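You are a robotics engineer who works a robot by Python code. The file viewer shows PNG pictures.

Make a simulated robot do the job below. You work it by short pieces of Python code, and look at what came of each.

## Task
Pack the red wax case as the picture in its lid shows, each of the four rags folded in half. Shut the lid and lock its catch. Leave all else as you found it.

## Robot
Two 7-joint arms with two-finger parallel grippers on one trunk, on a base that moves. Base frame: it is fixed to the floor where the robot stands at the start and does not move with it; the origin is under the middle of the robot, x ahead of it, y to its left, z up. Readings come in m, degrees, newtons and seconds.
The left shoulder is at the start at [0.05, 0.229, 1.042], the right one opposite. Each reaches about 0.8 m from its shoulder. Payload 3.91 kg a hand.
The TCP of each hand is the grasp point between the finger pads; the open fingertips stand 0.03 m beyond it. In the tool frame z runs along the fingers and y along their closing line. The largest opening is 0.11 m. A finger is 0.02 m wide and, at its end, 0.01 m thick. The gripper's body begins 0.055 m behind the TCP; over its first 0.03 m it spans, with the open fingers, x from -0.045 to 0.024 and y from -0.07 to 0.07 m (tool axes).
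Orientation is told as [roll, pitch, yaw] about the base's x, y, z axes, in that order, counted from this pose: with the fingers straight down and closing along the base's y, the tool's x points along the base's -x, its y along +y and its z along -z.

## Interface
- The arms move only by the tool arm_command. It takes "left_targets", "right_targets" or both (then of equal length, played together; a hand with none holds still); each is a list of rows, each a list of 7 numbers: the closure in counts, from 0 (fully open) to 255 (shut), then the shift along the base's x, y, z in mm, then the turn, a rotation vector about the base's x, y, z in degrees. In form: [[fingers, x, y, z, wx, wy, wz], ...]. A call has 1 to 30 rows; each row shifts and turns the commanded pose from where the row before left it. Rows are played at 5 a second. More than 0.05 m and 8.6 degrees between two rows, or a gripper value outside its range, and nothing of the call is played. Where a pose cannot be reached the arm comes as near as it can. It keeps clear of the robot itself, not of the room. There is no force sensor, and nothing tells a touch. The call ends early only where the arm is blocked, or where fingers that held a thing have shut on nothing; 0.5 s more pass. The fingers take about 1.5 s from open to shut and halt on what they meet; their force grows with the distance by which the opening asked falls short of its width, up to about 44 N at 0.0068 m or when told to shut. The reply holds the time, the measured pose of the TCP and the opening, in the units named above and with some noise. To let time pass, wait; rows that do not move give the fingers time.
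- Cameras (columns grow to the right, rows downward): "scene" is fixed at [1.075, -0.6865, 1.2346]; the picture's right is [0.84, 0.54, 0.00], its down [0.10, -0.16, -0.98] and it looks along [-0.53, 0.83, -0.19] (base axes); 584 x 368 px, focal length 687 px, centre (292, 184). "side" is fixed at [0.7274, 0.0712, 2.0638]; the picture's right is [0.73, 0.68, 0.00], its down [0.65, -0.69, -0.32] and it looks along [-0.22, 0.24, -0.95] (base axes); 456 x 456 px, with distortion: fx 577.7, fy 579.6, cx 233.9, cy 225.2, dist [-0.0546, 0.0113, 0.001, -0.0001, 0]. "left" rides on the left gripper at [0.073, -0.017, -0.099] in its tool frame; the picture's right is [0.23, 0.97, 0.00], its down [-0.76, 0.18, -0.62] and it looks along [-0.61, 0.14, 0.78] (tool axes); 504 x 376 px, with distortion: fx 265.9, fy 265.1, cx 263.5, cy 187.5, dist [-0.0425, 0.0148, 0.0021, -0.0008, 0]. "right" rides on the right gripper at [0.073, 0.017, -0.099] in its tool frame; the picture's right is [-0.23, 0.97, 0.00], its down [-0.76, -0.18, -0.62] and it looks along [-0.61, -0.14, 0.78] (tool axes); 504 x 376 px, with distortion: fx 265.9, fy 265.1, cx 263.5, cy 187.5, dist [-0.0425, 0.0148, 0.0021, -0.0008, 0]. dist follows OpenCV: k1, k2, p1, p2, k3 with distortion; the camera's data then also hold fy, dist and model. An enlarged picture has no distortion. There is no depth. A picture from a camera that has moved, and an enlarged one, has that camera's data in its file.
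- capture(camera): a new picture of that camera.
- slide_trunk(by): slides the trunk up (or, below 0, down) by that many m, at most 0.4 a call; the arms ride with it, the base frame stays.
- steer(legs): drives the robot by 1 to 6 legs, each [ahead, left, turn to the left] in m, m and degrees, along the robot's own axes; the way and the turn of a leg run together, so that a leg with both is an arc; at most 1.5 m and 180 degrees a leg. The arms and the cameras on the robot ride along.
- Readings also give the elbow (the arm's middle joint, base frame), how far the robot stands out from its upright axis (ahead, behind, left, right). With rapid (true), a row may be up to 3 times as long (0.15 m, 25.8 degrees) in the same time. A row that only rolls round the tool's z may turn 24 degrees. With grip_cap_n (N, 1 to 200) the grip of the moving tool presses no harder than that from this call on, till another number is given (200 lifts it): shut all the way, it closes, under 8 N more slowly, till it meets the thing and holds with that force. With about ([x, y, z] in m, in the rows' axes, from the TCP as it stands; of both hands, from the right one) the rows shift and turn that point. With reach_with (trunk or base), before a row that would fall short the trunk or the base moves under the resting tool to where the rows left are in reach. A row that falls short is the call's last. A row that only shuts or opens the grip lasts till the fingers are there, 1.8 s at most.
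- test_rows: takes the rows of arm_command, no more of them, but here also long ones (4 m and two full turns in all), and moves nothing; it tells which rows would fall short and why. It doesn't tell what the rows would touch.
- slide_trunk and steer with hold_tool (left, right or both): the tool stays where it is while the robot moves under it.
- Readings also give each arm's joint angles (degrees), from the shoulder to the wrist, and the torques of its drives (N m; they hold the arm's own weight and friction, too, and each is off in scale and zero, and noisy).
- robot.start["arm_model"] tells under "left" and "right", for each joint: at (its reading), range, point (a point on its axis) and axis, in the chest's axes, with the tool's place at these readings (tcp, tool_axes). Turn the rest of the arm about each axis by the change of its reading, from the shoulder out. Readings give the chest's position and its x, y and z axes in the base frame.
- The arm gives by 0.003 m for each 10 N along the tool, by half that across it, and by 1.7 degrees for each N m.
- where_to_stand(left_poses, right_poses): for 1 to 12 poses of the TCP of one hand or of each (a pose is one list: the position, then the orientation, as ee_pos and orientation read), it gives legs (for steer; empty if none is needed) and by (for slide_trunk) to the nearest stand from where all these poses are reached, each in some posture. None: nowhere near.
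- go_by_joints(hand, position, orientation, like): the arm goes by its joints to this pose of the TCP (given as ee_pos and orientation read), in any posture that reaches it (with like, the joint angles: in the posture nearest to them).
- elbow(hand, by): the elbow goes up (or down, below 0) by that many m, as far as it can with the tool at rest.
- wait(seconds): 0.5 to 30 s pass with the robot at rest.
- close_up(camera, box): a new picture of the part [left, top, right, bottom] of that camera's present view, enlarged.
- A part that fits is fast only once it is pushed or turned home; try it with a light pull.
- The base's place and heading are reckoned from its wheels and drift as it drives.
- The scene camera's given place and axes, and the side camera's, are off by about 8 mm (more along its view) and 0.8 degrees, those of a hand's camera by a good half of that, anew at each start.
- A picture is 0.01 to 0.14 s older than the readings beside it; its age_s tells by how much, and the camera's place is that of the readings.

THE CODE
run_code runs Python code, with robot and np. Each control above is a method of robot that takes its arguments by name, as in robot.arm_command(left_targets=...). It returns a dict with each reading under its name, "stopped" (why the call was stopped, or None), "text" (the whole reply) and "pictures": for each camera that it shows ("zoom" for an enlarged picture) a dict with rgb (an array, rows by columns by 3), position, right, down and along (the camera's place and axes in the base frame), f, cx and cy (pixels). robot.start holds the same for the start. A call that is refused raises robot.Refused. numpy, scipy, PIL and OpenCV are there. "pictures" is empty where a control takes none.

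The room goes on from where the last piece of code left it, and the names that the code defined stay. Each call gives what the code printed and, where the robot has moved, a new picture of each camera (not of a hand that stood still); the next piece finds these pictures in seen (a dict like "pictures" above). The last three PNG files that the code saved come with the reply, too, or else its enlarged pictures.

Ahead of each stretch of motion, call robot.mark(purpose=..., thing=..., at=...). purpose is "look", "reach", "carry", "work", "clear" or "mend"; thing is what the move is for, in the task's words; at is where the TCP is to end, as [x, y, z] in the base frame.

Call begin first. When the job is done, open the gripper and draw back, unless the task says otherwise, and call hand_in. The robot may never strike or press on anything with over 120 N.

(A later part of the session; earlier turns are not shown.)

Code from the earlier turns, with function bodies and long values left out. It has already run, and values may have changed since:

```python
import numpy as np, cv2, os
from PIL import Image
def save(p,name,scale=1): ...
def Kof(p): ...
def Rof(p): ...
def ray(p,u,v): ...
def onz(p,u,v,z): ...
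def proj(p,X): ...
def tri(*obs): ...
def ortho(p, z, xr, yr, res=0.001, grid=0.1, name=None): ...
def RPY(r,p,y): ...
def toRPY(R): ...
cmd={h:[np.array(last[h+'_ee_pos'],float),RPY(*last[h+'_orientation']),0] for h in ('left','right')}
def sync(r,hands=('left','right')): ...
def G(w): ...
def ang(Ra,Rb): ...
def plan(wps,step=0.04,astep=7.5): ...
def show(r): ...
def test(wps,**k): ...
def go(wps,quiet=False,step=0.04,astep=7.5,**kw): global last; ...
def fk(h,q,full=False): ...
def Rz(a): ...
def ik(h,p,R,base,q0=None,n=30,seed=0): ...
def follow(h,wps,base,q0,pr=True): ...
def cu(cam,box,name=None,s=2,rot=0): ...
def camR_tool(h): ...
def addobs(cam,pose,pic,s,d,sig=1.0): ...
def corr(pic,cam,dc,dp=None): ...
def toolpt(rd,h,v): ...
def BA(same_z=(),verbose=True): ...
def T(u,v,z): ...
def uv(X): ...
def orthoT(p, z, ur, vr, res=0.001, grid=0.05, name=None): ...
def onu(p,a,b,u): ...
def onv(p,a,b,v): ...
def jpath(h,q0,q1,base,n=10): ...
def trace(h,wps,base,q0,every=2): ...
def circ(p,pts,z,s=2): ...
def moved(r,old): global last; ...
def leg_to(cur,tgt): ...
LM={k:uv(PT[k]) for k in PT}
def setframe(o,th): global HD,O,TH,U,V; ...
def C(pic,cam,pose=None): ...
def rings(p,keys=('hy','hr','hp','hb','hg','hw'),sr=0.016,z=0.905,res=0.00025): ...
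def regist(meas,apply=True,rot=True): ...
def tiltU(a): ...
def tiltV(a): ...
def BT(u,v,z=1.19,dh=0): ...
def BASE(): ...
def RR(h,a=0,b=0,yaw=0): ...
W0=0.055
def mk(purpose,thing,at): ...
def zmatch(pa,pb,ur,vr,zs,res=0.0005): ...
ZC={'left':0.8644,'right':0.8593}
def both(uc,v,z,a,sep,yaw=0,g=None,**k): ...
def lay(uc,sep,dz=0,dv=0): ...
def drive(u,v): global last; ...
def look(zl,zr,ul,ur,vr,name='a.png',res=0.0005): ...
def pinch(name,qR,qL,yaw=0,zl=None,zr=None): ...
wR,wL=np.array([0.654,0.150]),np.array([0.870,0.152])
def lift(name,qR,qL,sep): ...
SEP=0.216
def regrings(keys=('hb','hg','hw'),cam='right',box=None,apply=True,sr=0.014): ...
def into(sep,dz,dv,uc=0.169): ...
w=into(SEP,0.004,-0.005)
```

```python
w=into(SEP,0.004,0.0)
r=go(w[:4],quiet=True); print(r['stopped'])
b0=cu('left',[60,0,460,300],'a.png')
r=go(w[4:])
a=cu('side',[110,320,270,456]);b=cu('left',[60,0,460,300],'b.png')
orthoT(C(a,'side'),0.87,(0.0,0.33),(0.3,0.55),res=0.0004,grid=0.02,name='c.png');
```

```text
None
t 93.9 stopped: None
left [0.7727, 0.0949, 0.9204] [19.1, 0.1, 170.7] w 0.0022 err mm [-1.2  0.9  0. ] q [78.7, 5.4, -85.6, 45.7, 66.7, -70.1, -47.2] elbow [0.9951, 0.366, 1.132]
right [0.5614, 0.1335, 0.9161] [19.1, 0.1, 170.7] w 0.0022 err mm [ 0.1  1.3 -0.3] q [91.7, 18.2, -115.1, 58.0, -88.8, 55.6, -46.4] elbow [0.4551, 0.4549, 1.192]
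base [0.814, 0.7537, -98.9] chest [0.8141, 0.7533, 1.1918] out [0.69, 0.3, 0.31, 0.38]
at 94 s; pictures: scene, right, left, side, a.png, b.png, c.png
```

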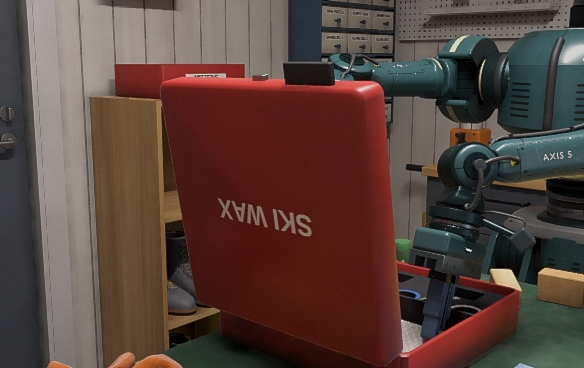

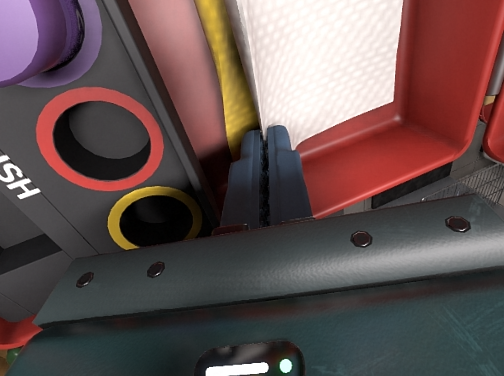

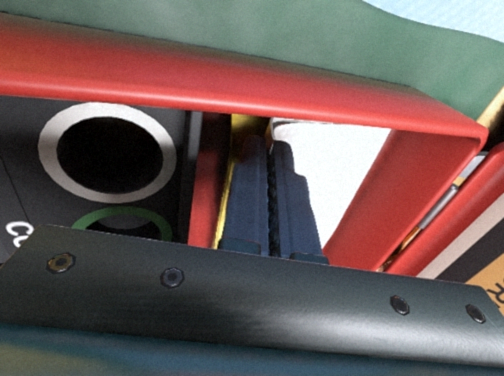

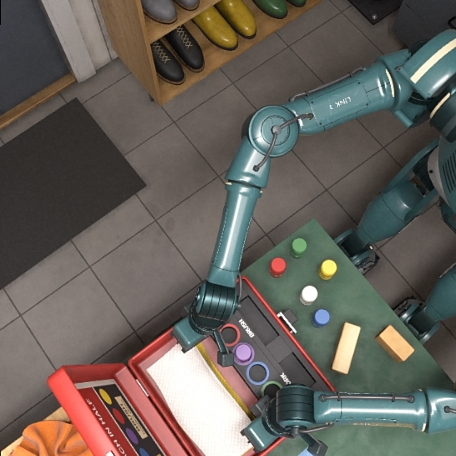

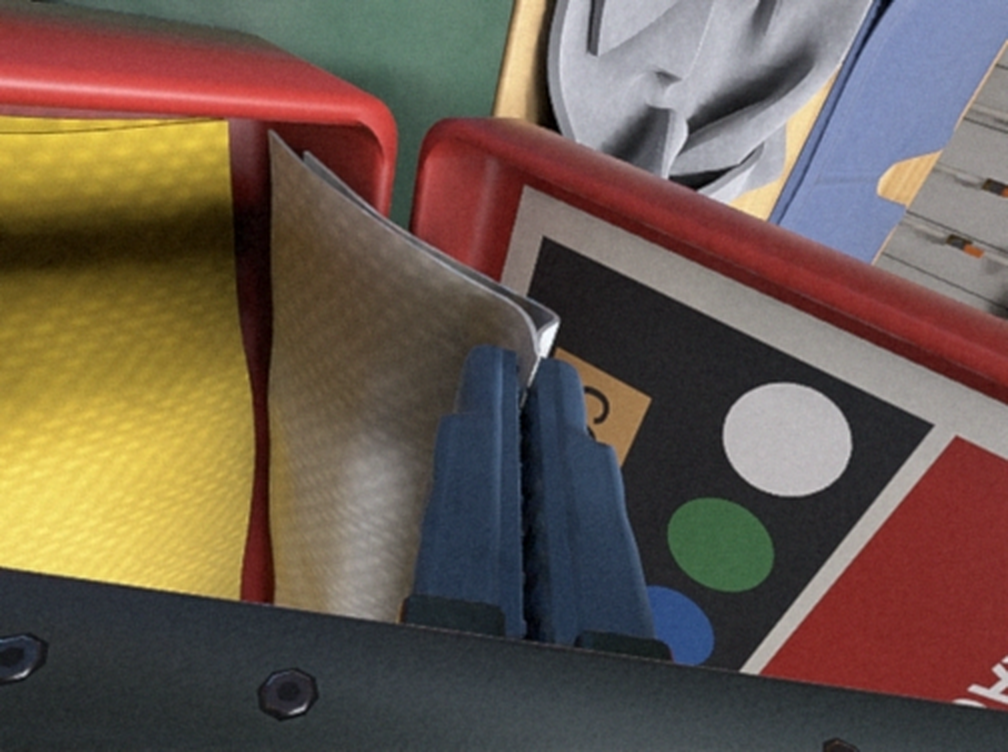

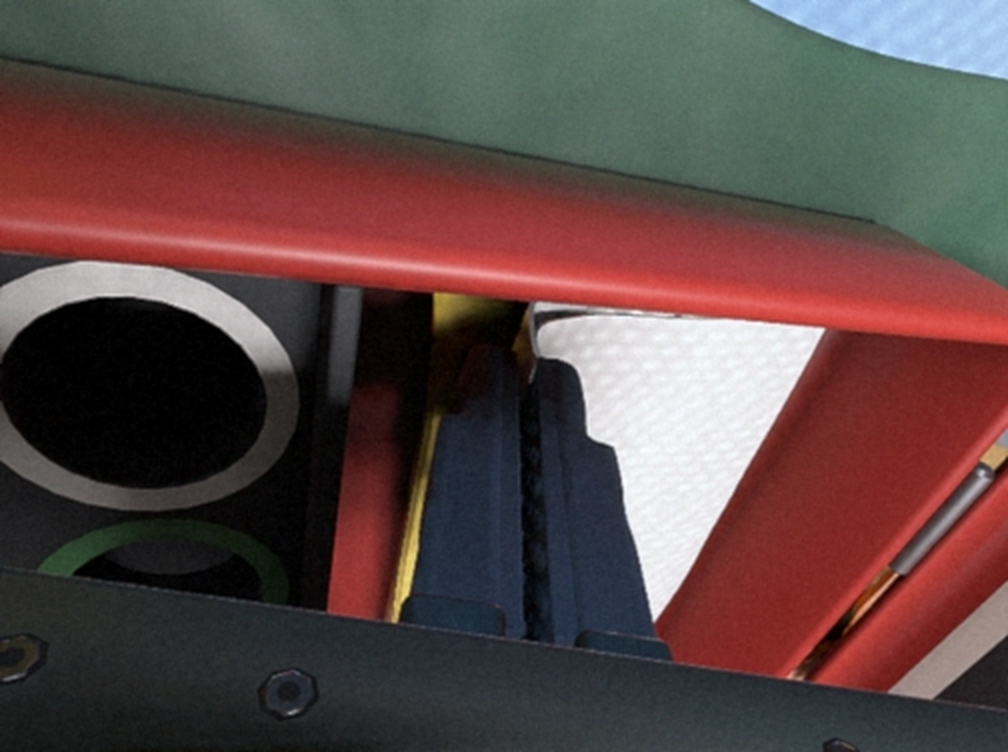

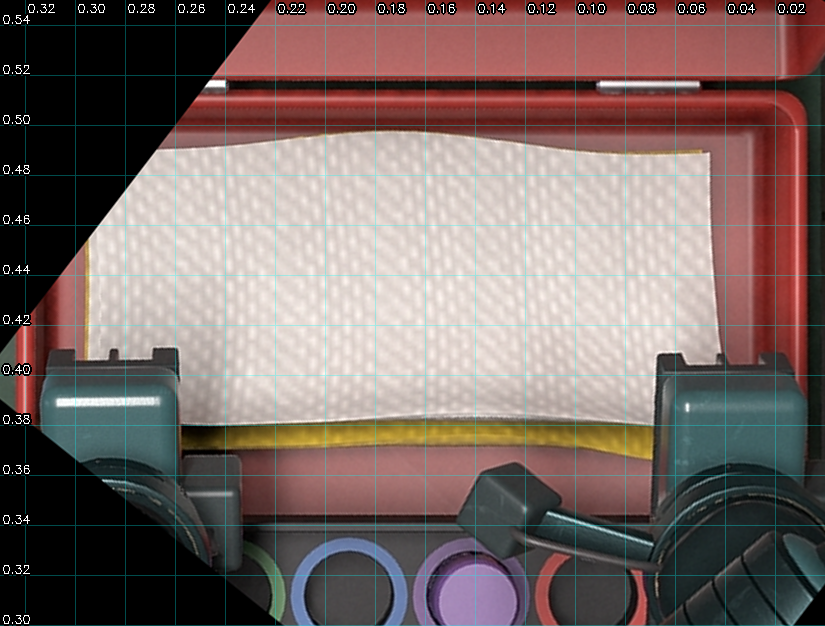

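```python
def release(name,dz,g_end=None):
    mk('clear',name,both(0.175,0.33,1.0,10,SEP)['right'][0])
    return go([dict(left=(None,None,G(0.018)),right=(None,None,G(0.018))),both(0.169,0.374,0.92+dz,19,SEP,step=0.015),both(0.175,0.335,0.99,8,SEP)],quiet=True)
r=release('white rag',0.004); print(r['stopped'])
bl=cu('left',[60,0,460,300],'b.png')
bR,bL=np.array([0.386,0.336]),np.array([0.596,0.337])
mk('reach','blue rag',T(*bR,0.887))
drive(0.47,-0.287)
a=cu('side',[110,320,270,456]); orthoT(C(a,'side'),0.87,(0.0,0.33),(0.3,0.55),res=0.0004,grid=0.02,name='c.png')
print(uv(cmd['left'][0]),uv(cmd['right'][0]))
PL,PR=look(ZC['left'],ZC['right'],(0.34,0.68),(0.28,0.46),(0.24,0.6))
```

```text
None
leg [-0.0035, 0.2612, 0.0]
stopped: None robot at [ 0.4615 -0.2889  0.    ] [1.0645, 0.7201, -98.6] t 98.8
[0.533  0.3286 1.024 ] [0.3176 0.3243 1.0198]
at 99 s; pictures: scene, right, left, side, b.png, c.png, a.png
```

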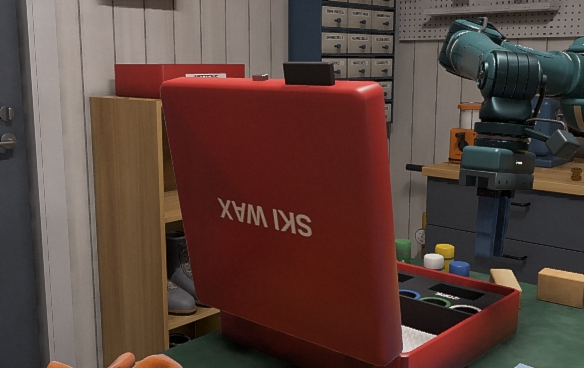

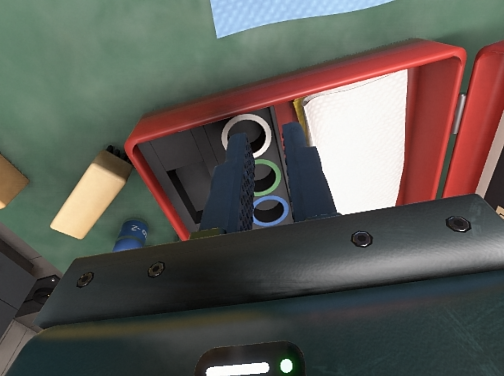

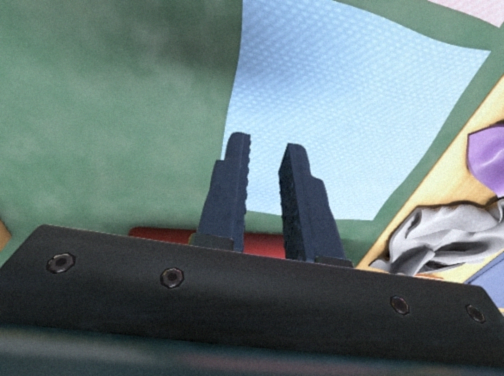

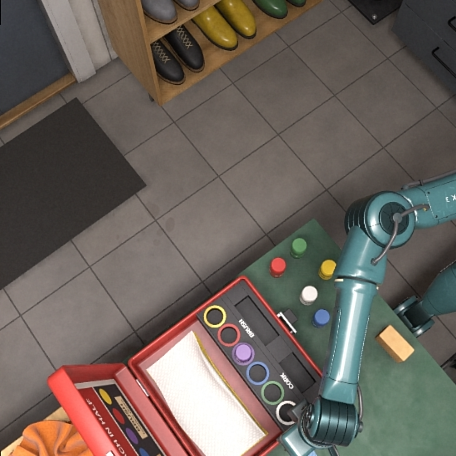

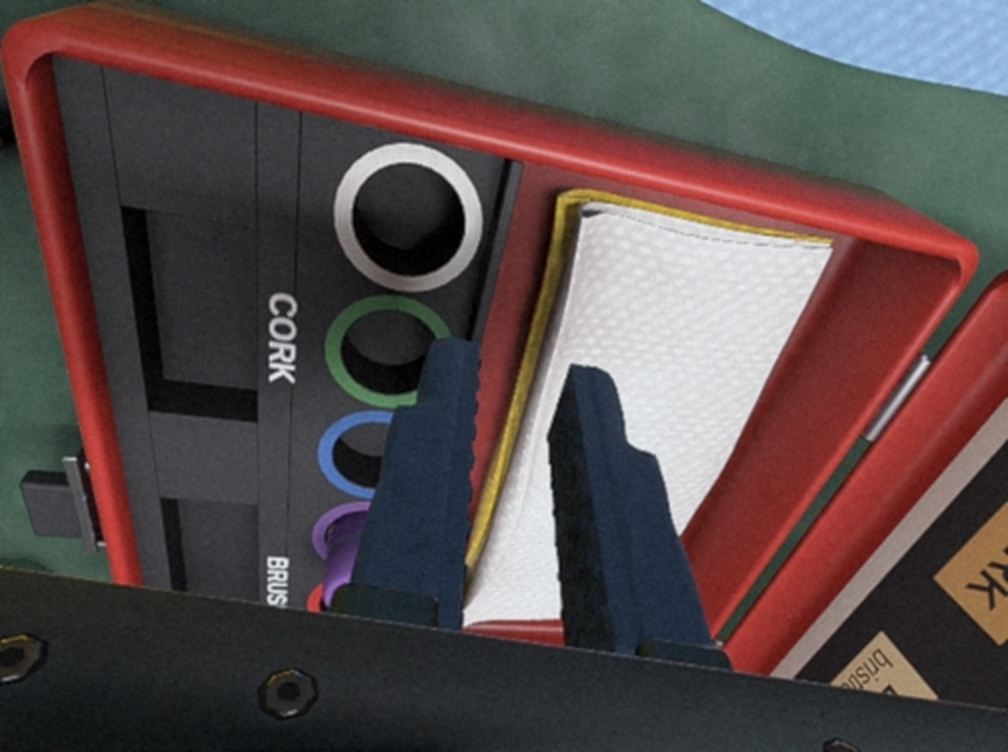

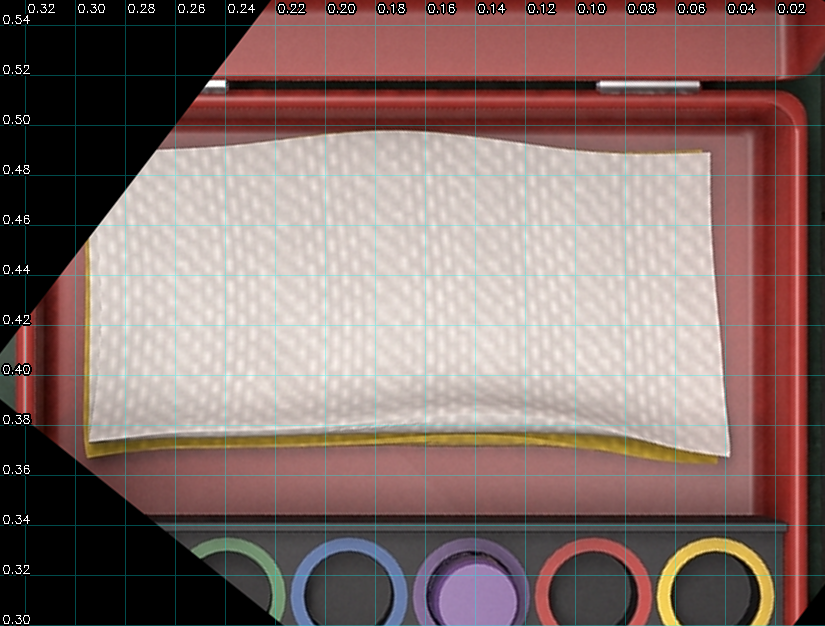

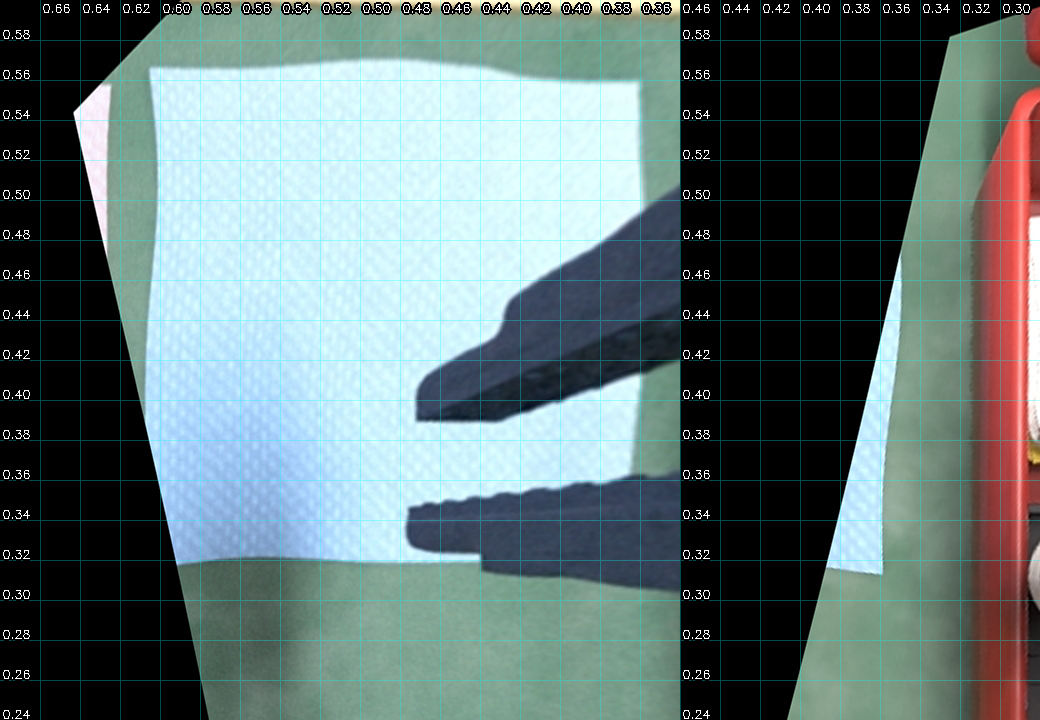

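```python
def tips(qR,qL,zr,zl,a,g=None,yaw=0,**k):
    R=Rz(yaw)@RR('left',a); d=dict(right=(T(*qR,zr)-0.03*R[:,2],R,g),left=(T(*qL,zl)-0.03*R[:,2],R,g)); d.update(k); return d
bR,bL=np.array([0.385,0.334]),np.array([0.588,0.337])
w=[tips(bR,bL,0.94,0.944,6,255),tips(bR,bL,0.870,0.874,4,step=0.025),tips(bR,bL,0.8572,0.861,4,step=0.006)]
test(w+[tips(bR-[0,0.13],bL-[0,0.13],0.8572,0.861,0)])
mk('reach','blue rag',T(*bR,0.887))
r=go(w); print(r['left_joint torques'],r['right_joint torques'])
```

```text
{'left': 13, 'right': 13} every row is in reach
t 101.3 stopped: None
left [1.0878, 0.0845, 0.8925] [4.2, 0.1, 170.6] w 0.0 err mm [0.3 0.5 1.6] q [76.3, 11.4, -82.9, 45.3, 75.0, -80.3, -56.3] elbow [1.2769, 0.3291, 1.119]
right [0.888, 0.1207, 0.8877] [4.3, -0.2, 170.7] w 0.0 err mm [0.3 0.6 0.6] q [86.0, 4.6, -110.9, 42.1, -79.5, 69.6, -52.5] elbow [0.7761, 0.399, 1.1609]
base [1.0648, 0.7201, -98.6] chest [1.0646, 0.7176, 1.1895] out [0.67, 0.3, 0.34, 0.31]
[15.16, -0.24, 3.4, 1.05, 0.02, 0.06, 0.02] [16.21, 0.38, 2.2, -1.66, 0.12, -0.06, 0.03]
at 101 s; pictures: scene, right, left, side
```

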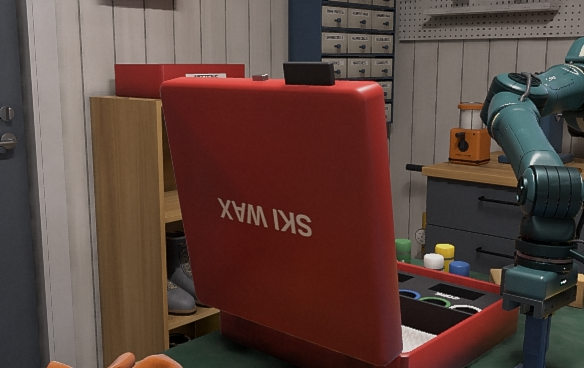

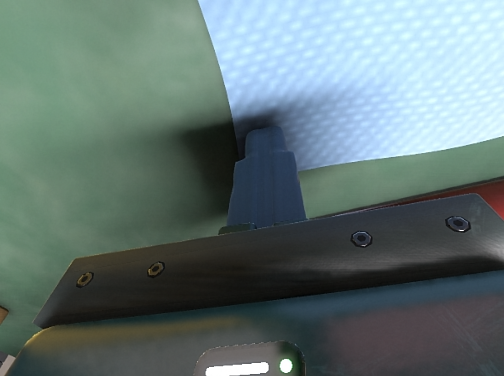

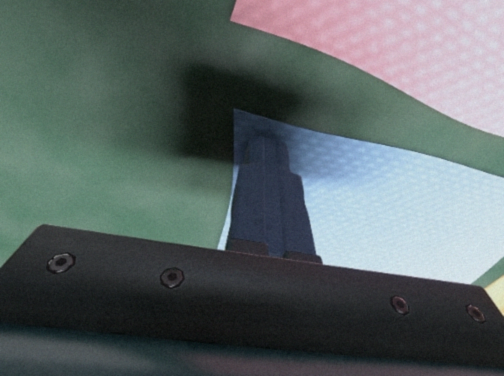

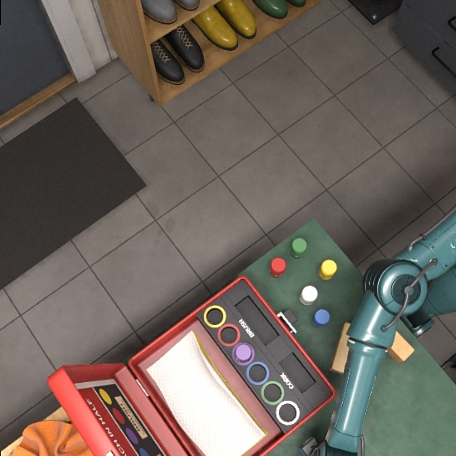

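```python
d=np.array([0,0.12])
mk('work','blue rag',T(*(bR-d),0.887))
r=go([tips(bR,bL,0.8555,0.8605,4),tips(bR-d,bL-d,0.8562,0.8606,0,step=0.02)])
PL,PR=look(ZC['left'],ZC['right'],(0.45,0.68),(0.28,0.48),(0.14,0.5))
```

```text
t 103.2 stopped: None
left [1.1066, 0.1994, 0.8927] [0.7, -0.2, 170.7] w 0.0 err mm [-0.1 -0.9  2.1] q [73.5, 28.7, -85.8, 84.7, 75.5, -84.4, -34.1] elbow [1.3699, 0.3439, 1.1141]
right [0.9066, 0.2342, 0.8883] [0.4, 0.2, 170.4] w 0.0 err mm [-0.3 -2.2  2.1] q [92.3, 19.0, -115.0, 81.7, -84.2, 66.1, -28.3] elbow [0.7009, 0.4209, 1.196]
base [1.0648, 0.7201, -98.6] chest [1.0647, 0.7174, 1.1925] out [0.56, 0.3, 0.43, 0.38]
at 103 s; pictures: scene, right, left, side, a.png
```

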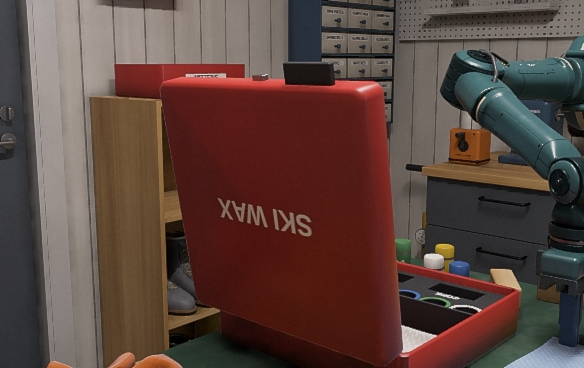

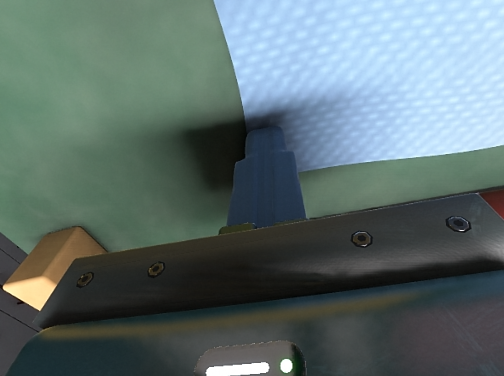

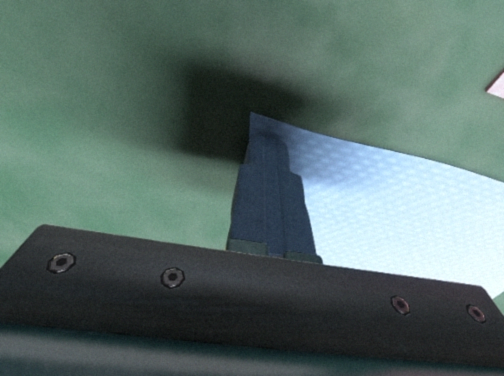

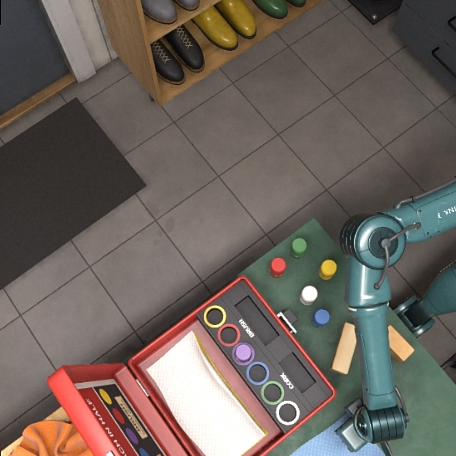

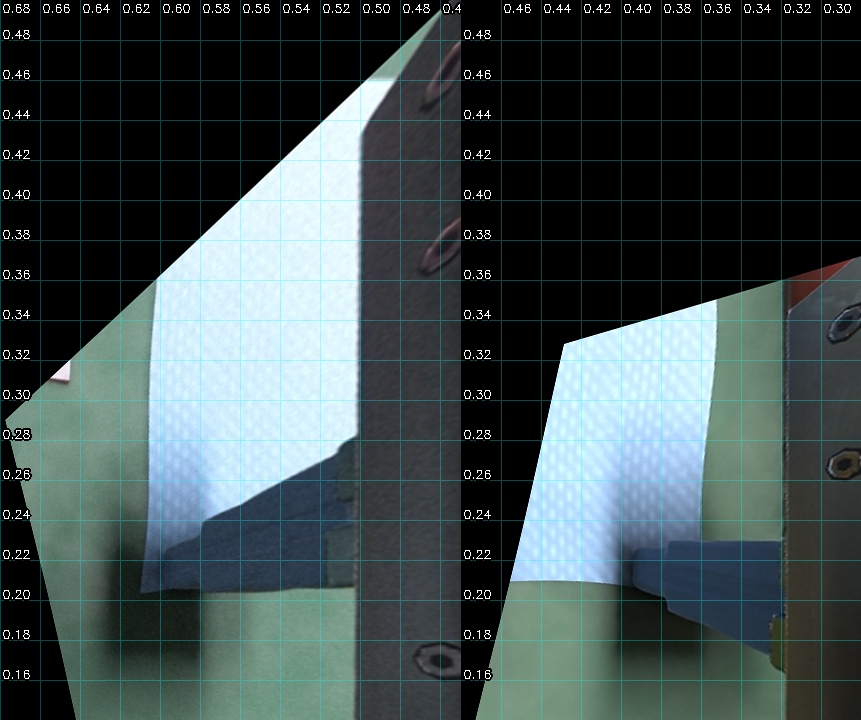

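```python
cR,cL=np.array([0.373,0.331]),np.array([0.586,0.332])
w=[tips(bR-d+[0,0.004],bL-d+[0,0.004],0.875,0.879,0,step=0.02),tips(cR,cL,0.888,0.892,0,G(W0),step=0.03)]
test(w+[tips(cR,cL,0.856,0.86,0)])
mk('reach','blue rag',T(*cR,0.887))
r=go(w)
PL,PR=look(ZC['left'],ZC['right'],(0.48,0.66),(0.3,0.46),(0.18,0.5),res=0.0004)
```

```text
{'left': 6, 'right': 6} every row is in reach
t 104.8 stopped: None
left [1.0868, 0.0878, 0.9223] [-0.1, -0.1, 170.6] w 0.055 err mm [0.8 0.6 0.3] q [79.1, 9.4, -81.8, 41.3, 78.2, -86.2, -58.9] elbow [1.266, 0.327, 1.1369]
right [0.876, 0.1236, 0.9169] [-0.3, -0.1, 170.6] w 0.055 err mm [ 0.   0.7 -1.1] q [87.5, 4.5, -108.7, 38.3, -76.4, 76.8, -57.0] elbow [0.7773, 0.3981, 1.1729]
base [1.0648, 0.7201, -98.6] chest [1.0648, 0.7176, 1.1925] out [0.68, 0.3, 0.33, 0.31]
at 105 s; pictures: scene, right, left, side, a.png
```

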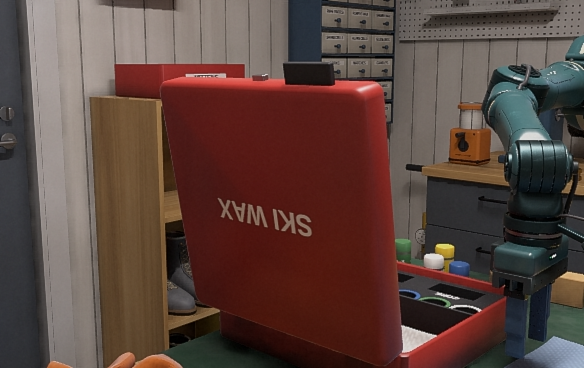

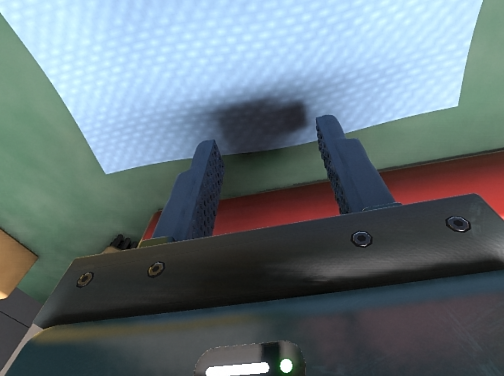

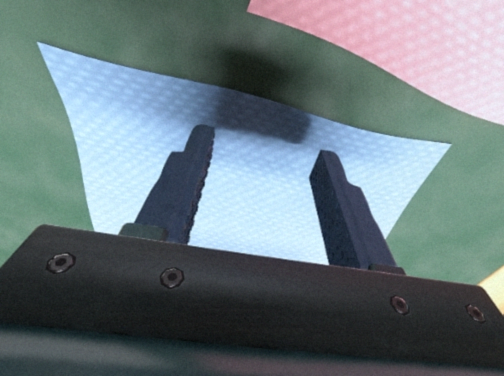

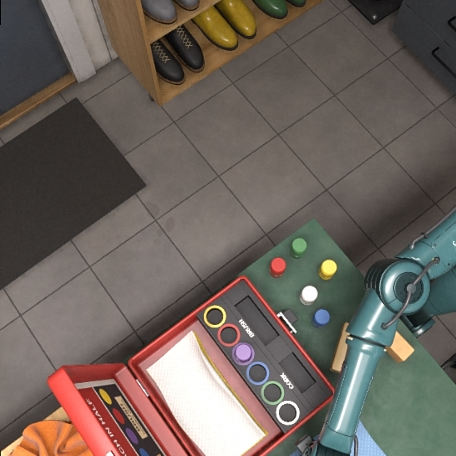

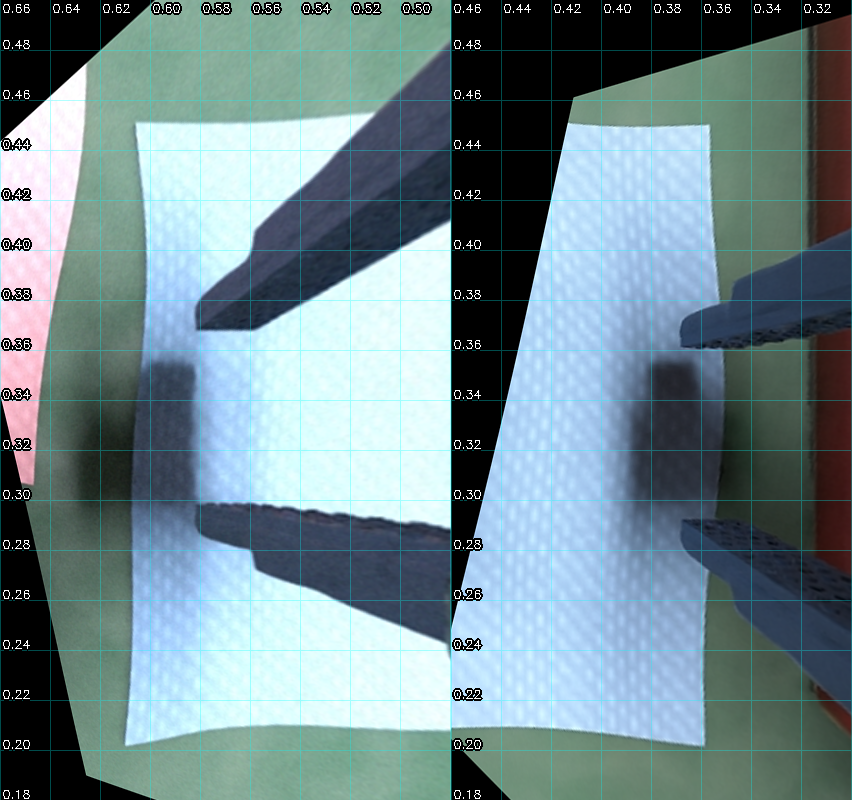

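```python
cR,cL=np.array([0.371,0.327]),np.array([0.586,0.325])
r=pinch('blue rag',cR,cL,zl=0.8897,zr=0.8848)
PL,PR=look(ZC['left']-0.002,ZC['right']-0.0025,(0.48,0.66),(0.3,0.46),(0.18,0.5),res=0.0004)
```

```text
t 105.7 stopped: None
left [1.0876, 0.0943, 0.8923] [0.1, 0.0, 170.6] w 0.055 err mm [0.5 0.2 2.6] q [75.9, 9.9, -82.1, 42.3, 76.6, -83.4, -58.1] elbow [1.2691, 0.3299, 1.1201]
right [0.8739, 0.1274, 0.8869] [-0.1, 0.1, 170.6] w 0.0553 err mm [-0.8  0.2  2.1] q [84.4, 4.3, -109.2, 37.3, -77.4, 73.8, -57.5] elbow [0.7782, 0.4001, 1.1561]
base [1.0648, 0.7202, -98.6] chest [1.0647, 0.7184, 1.1929] out [0.67, 0.3, 0.33, 0.3]
t 110.9 stopped: None
left [1.0869, 0.0954, 0.8922] [0.2, -0.1, 170.4] w 0.007 err mm [-0.2  1.3  2.5] q [75.9, 10.2, -82.0, 43.2, 76.5, -83.4, -57.8] elbow [1.2712, 0.33, 1.1201]
right [0.8748, 0.1277, 0.8868] [0.3, 0.0, 170.6] w 0.0022 err mm [0.1 0.5 2. ] q [84.6, 4.6, -109.3, 38.3, -77.7, 73.4, -56.9] elbow [0.7761, 0.4001, 1.157]
base [1.0648, 0.7201, -98.6] chest [1.0646, 0.7184, 1.1927] out [0.67, 0.3, 0.33, 0.31]
at 111 s; pictures: scene, right, left, side, a.png
```

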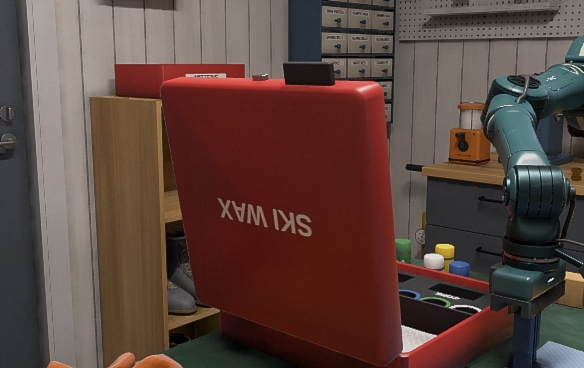

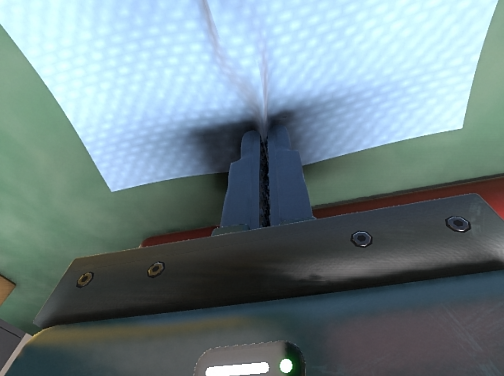

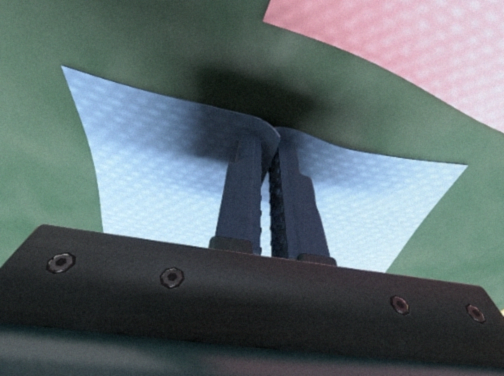

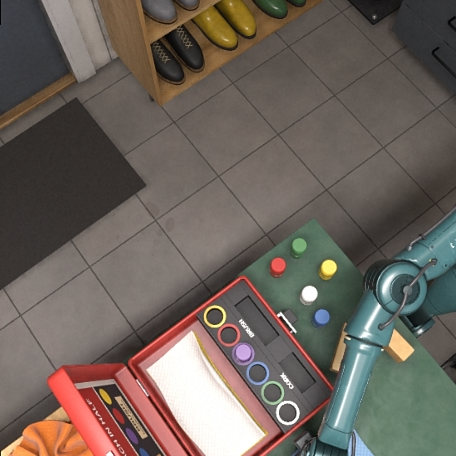

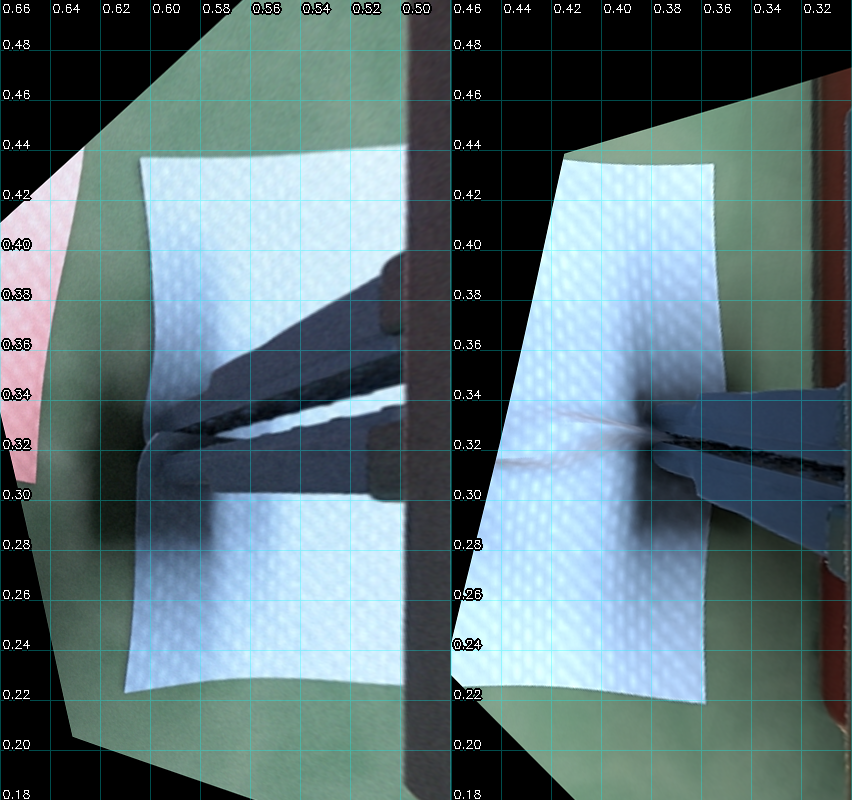

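```python
a=cu('left',[190,90,350,210],'a.png');b=cu('right',[160,0,360,170],'b.png')
im=np.array(Image.open('a.png')); save((255*(im/255.)**0.55).astype(np.uint8),'a.png')
```

```text
at 111 s; pictures: b.png, a.png
```

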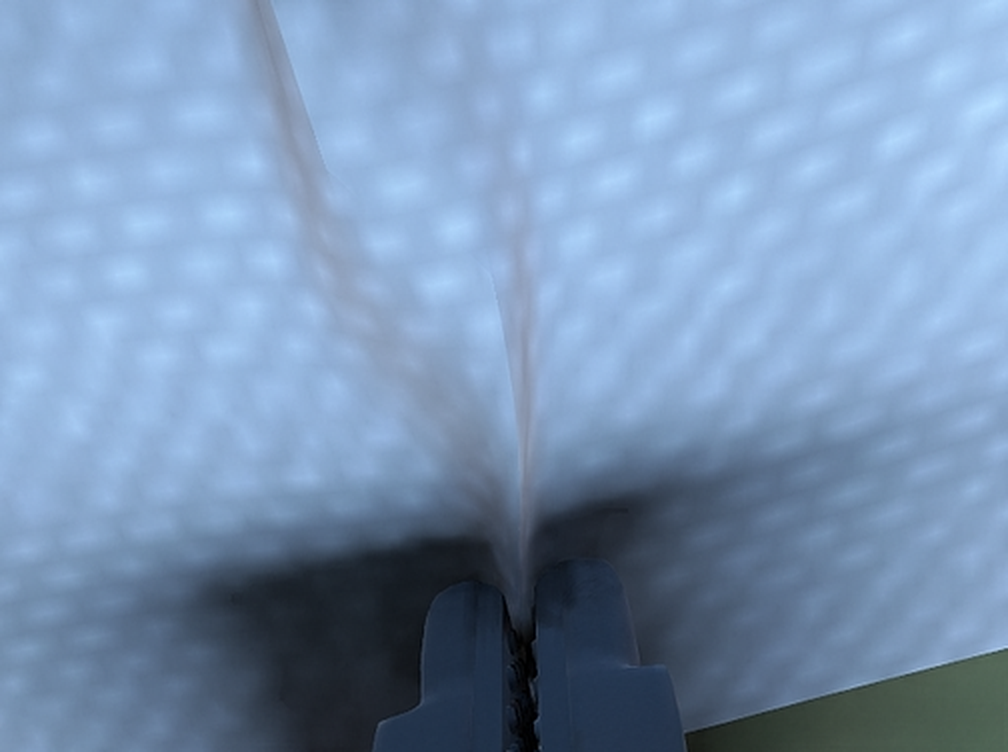

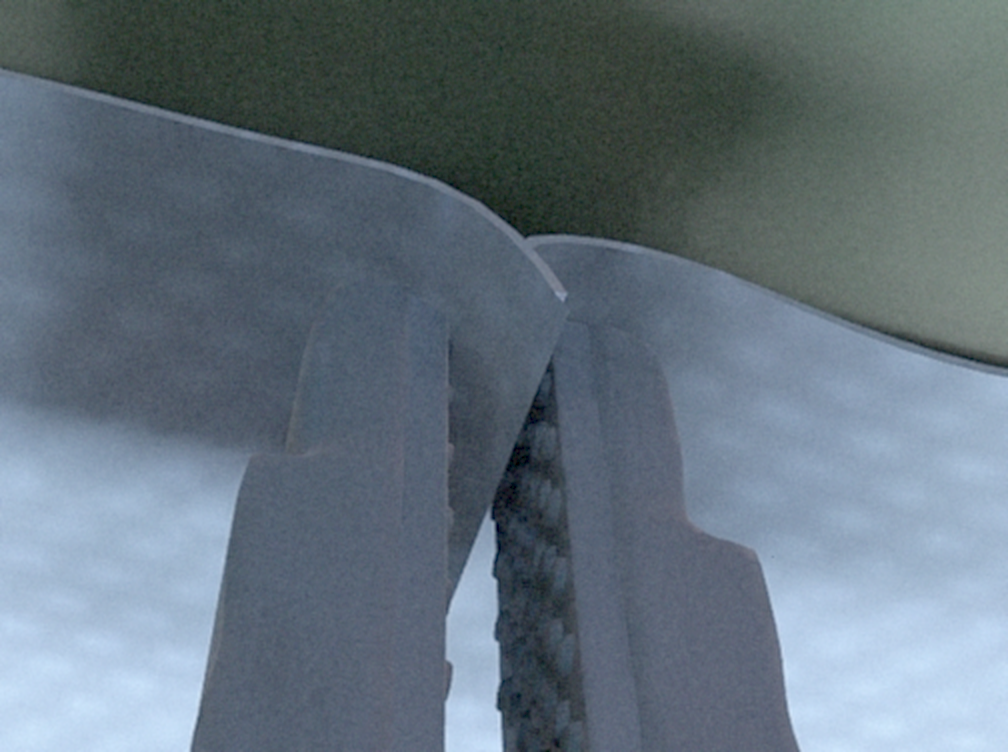

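```python
SEP=0.215
mk('work','blue rag',T(*cR,1.09))
r=go([dict(left=(T(*cL,0.92),None,None),right=(T(*cR,0.915),None,None),step=0.012),both(0.4785,0.32,1.0,3,SEP,step=0.03),both(0.4785,0.30,1.062,12,SEP,step=0.03)])
a=cu('left',[140,20,400,230],'a.png');b=cu('scene',[440,150,584,368],'b.png')
```

```text
t 114.0 stopped: None
left [1.0922, 0.1224, 1.0953] [11.9, -0.1, 170.7] w 0.0022 err mm [ 0.5  0.5 -0. ] q [93.2, 23.2, -78.6, 73.3, 80.1, -95.2, -41.4] elbow [1.3399, 0.3269, 1.214]
right [0.8799, 0.1605, 1.0913] [12.0, -0.2, 170.6] w 0.0022 err mm [-0.2  0.5 -0. ] q [110.6, 19.0, -108.2, 72.8, -77.6, 78.1, -38.4] elbow [0.705, 0.438, 1.2931]
base [1.0648, 0.7201, -98.6] chest [1.0645, 0.7172, 1.1934] out [0.63, 0.3, 0.4, 0.38]
at 115 s; pictures: scene, right, left, side, a.png, b.png
```

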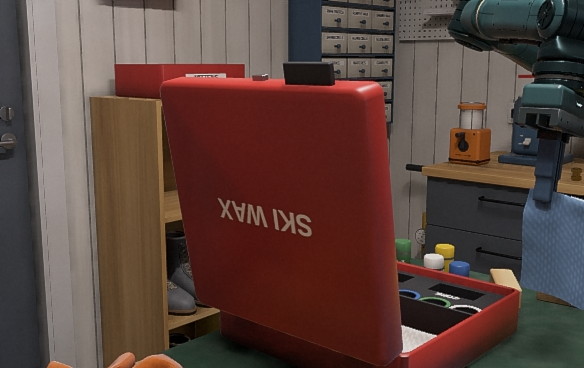

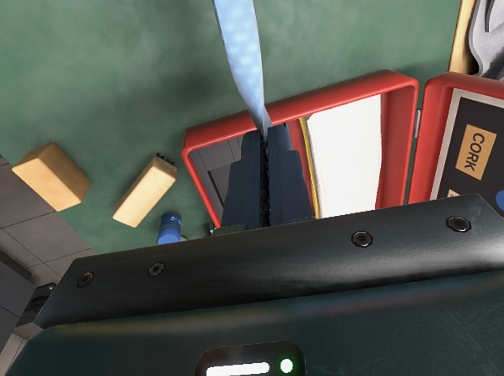

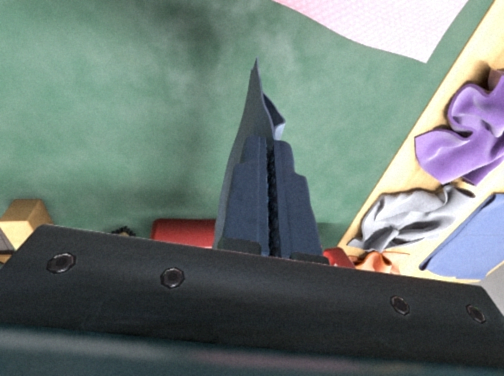

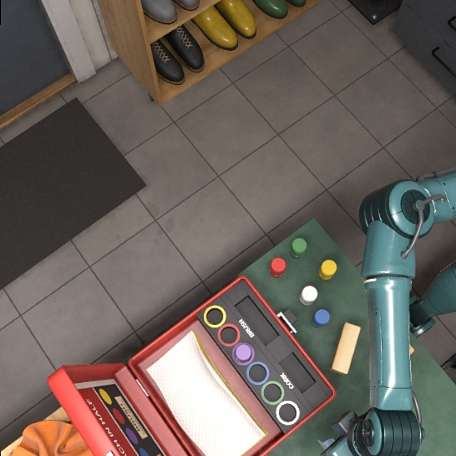

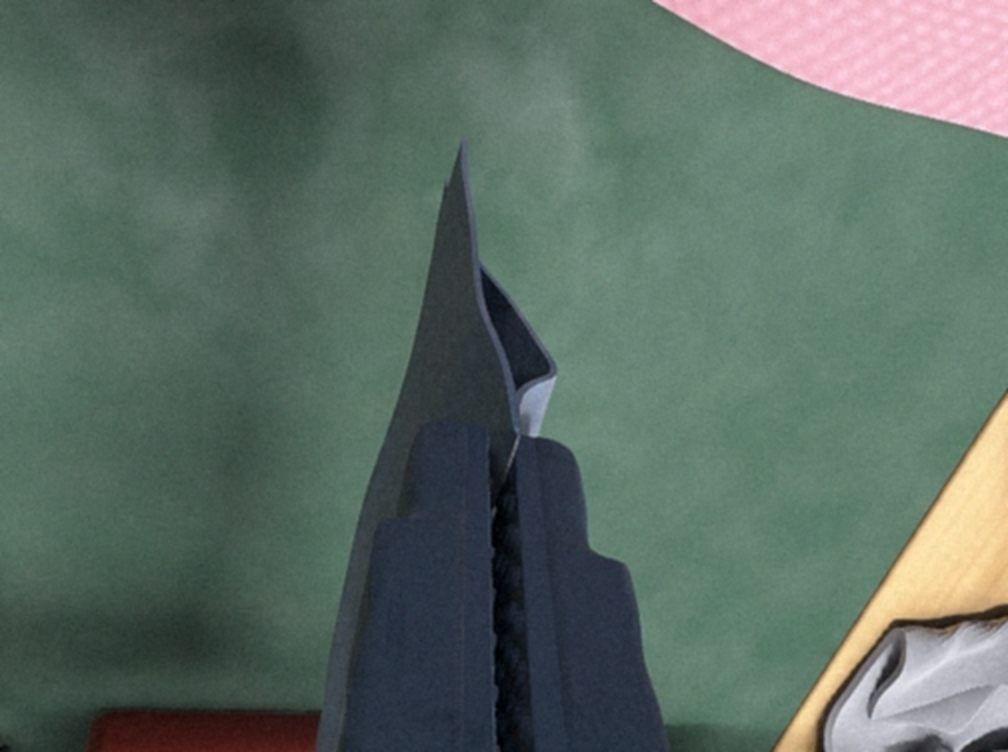

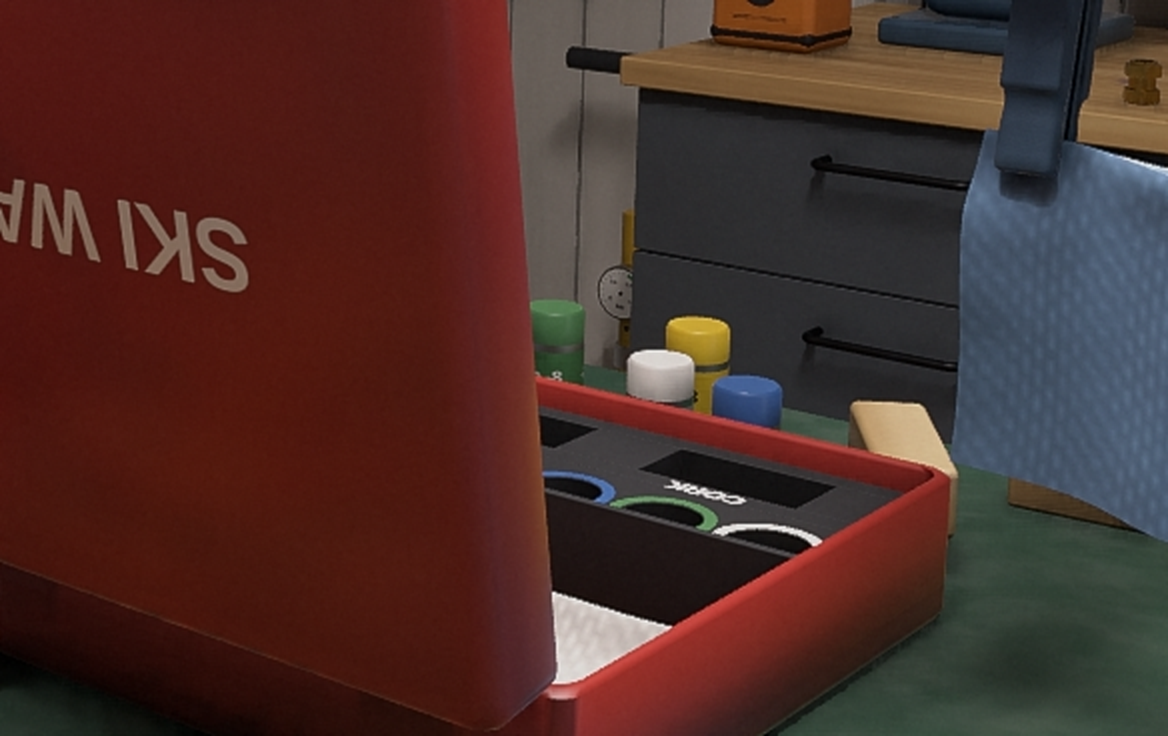

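```python
mk('carry','blue rag',both(0.169,0.381,0.893,19,SEP)['right'][0])
drive(0.21,-0.287)
print(uv(cmd['left'][0]),uv(cmd['right'][0]))
regrings(('hy','hr'),apply=False); regrings(('hb','hg','hw'),'left',apply=False)
a=cu('side',[110,300,290,456],'a.png')
```

```text
leg [-0.0015, -0.2518, 0.0]
stopped: None robot at [ 0.2167 -0.2818  0.    ] [0.8218, 0.753, -99.3] t 118.0
[0.3377 0.298  1.0953] [0.1227 0.294  1.091 ]
{'hy': (array([-1.5, -0.3]), 0.25), 'hr': (array([-1.8,  0. ]), 0.49)}
{'hb': (array([-3. ,  1.5]), 0.55), 'hg': (array([-3. ,  2.2]), 0.55), 'hw': (array([-3. ,  2.7]), 0.56)}
at 118 s; pictures: scene, right, left, side, a.png
```

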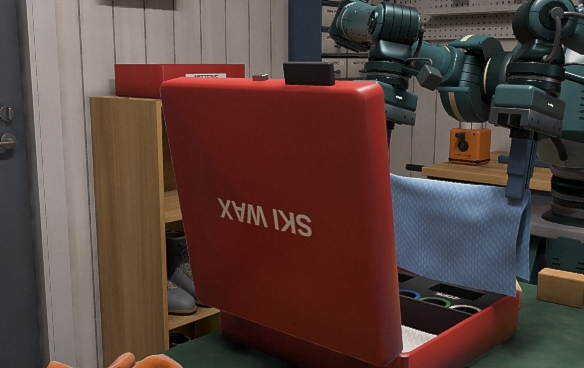

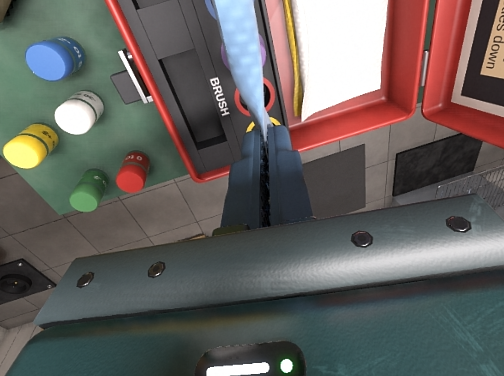

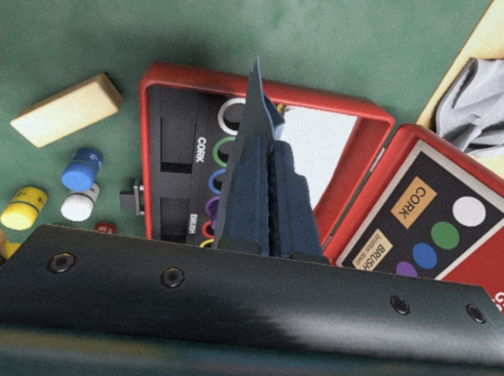

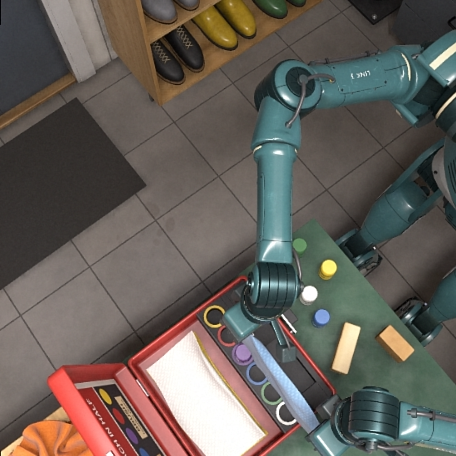

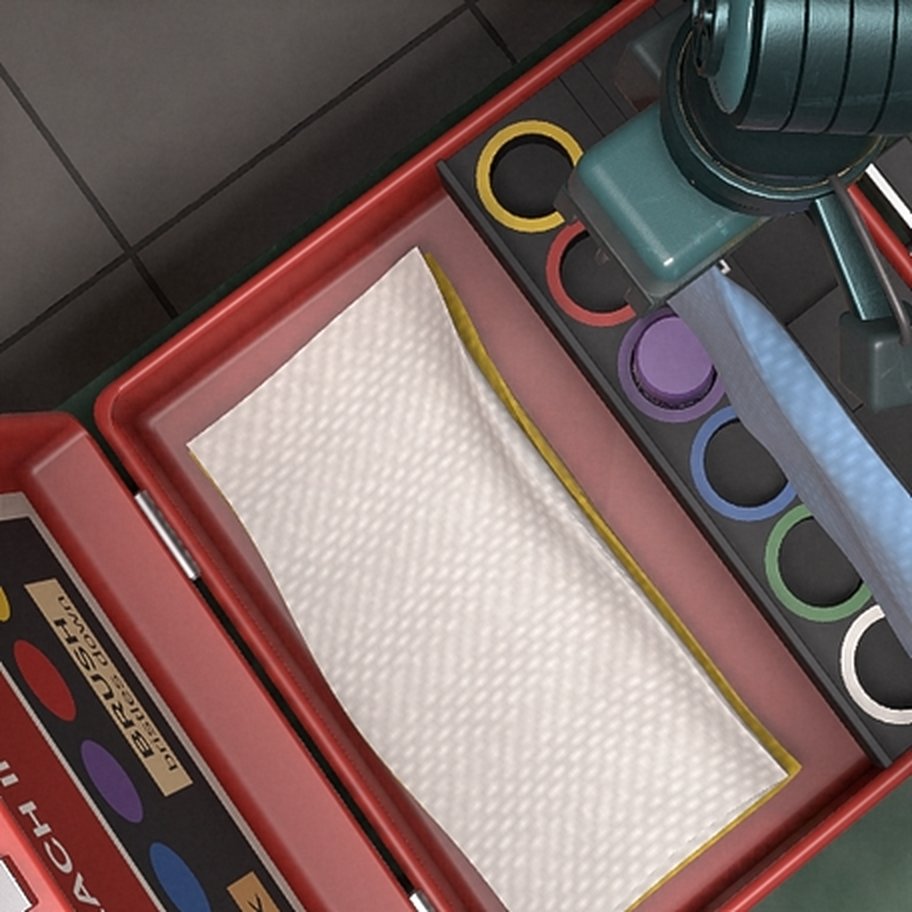

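```python
w=into(SEP,0.008,-0.001,uc=0.167)[1:]
w[-1]=both(0.167,0.378,0.893,19,SEP,step=0.012)
test(w)
r=go(w[:3],quiet=True); print(r['stopped'])
b0=cu('left',[60,0,460,300],'a.png')
r=go(w[3:])
a=cu('side',[110,320,270,456]);b=cu('left',[60,0,460,300],'b.png')
orthoT(C(a,'side'),0.875,(0.0,0.33),(0.3,0.55),res=0.0004,grid=0.02,name='c.png');
```

```text
{'left': 21, 'right': 21} every row is in reach
None
t 124.8 stopped: None
left [0.7716, 0.0995, 0.925] [19.0, -0.1, 170.7] w 0.0022 err mm [-0.6  0.2 -0.4] q [78.5, 4.9, -84.3, 45.6, 65.7, -71.1, -46.8] elbow [0.9971, 0.3679, 1.1329]
right [0.5601, 0.1373, 0.9202] [19.1, 0.0, 170.5] w 0.0022 err mm [-0.5 -0.1 -1.2] q [91.5, 18.8, -114.1, 57.9, -89.3, 56.3, -47.2] elbow [0.458, 0.4611, 1.193]
base [0.8216, 0.753, -99.3] chest [0.8215, 0.7562, 1.1927] out [0.69, 0.3, 0.3, 0.38]
at 125 s; pictures: scene, right, left, side, a.png, b.png, c.png
```

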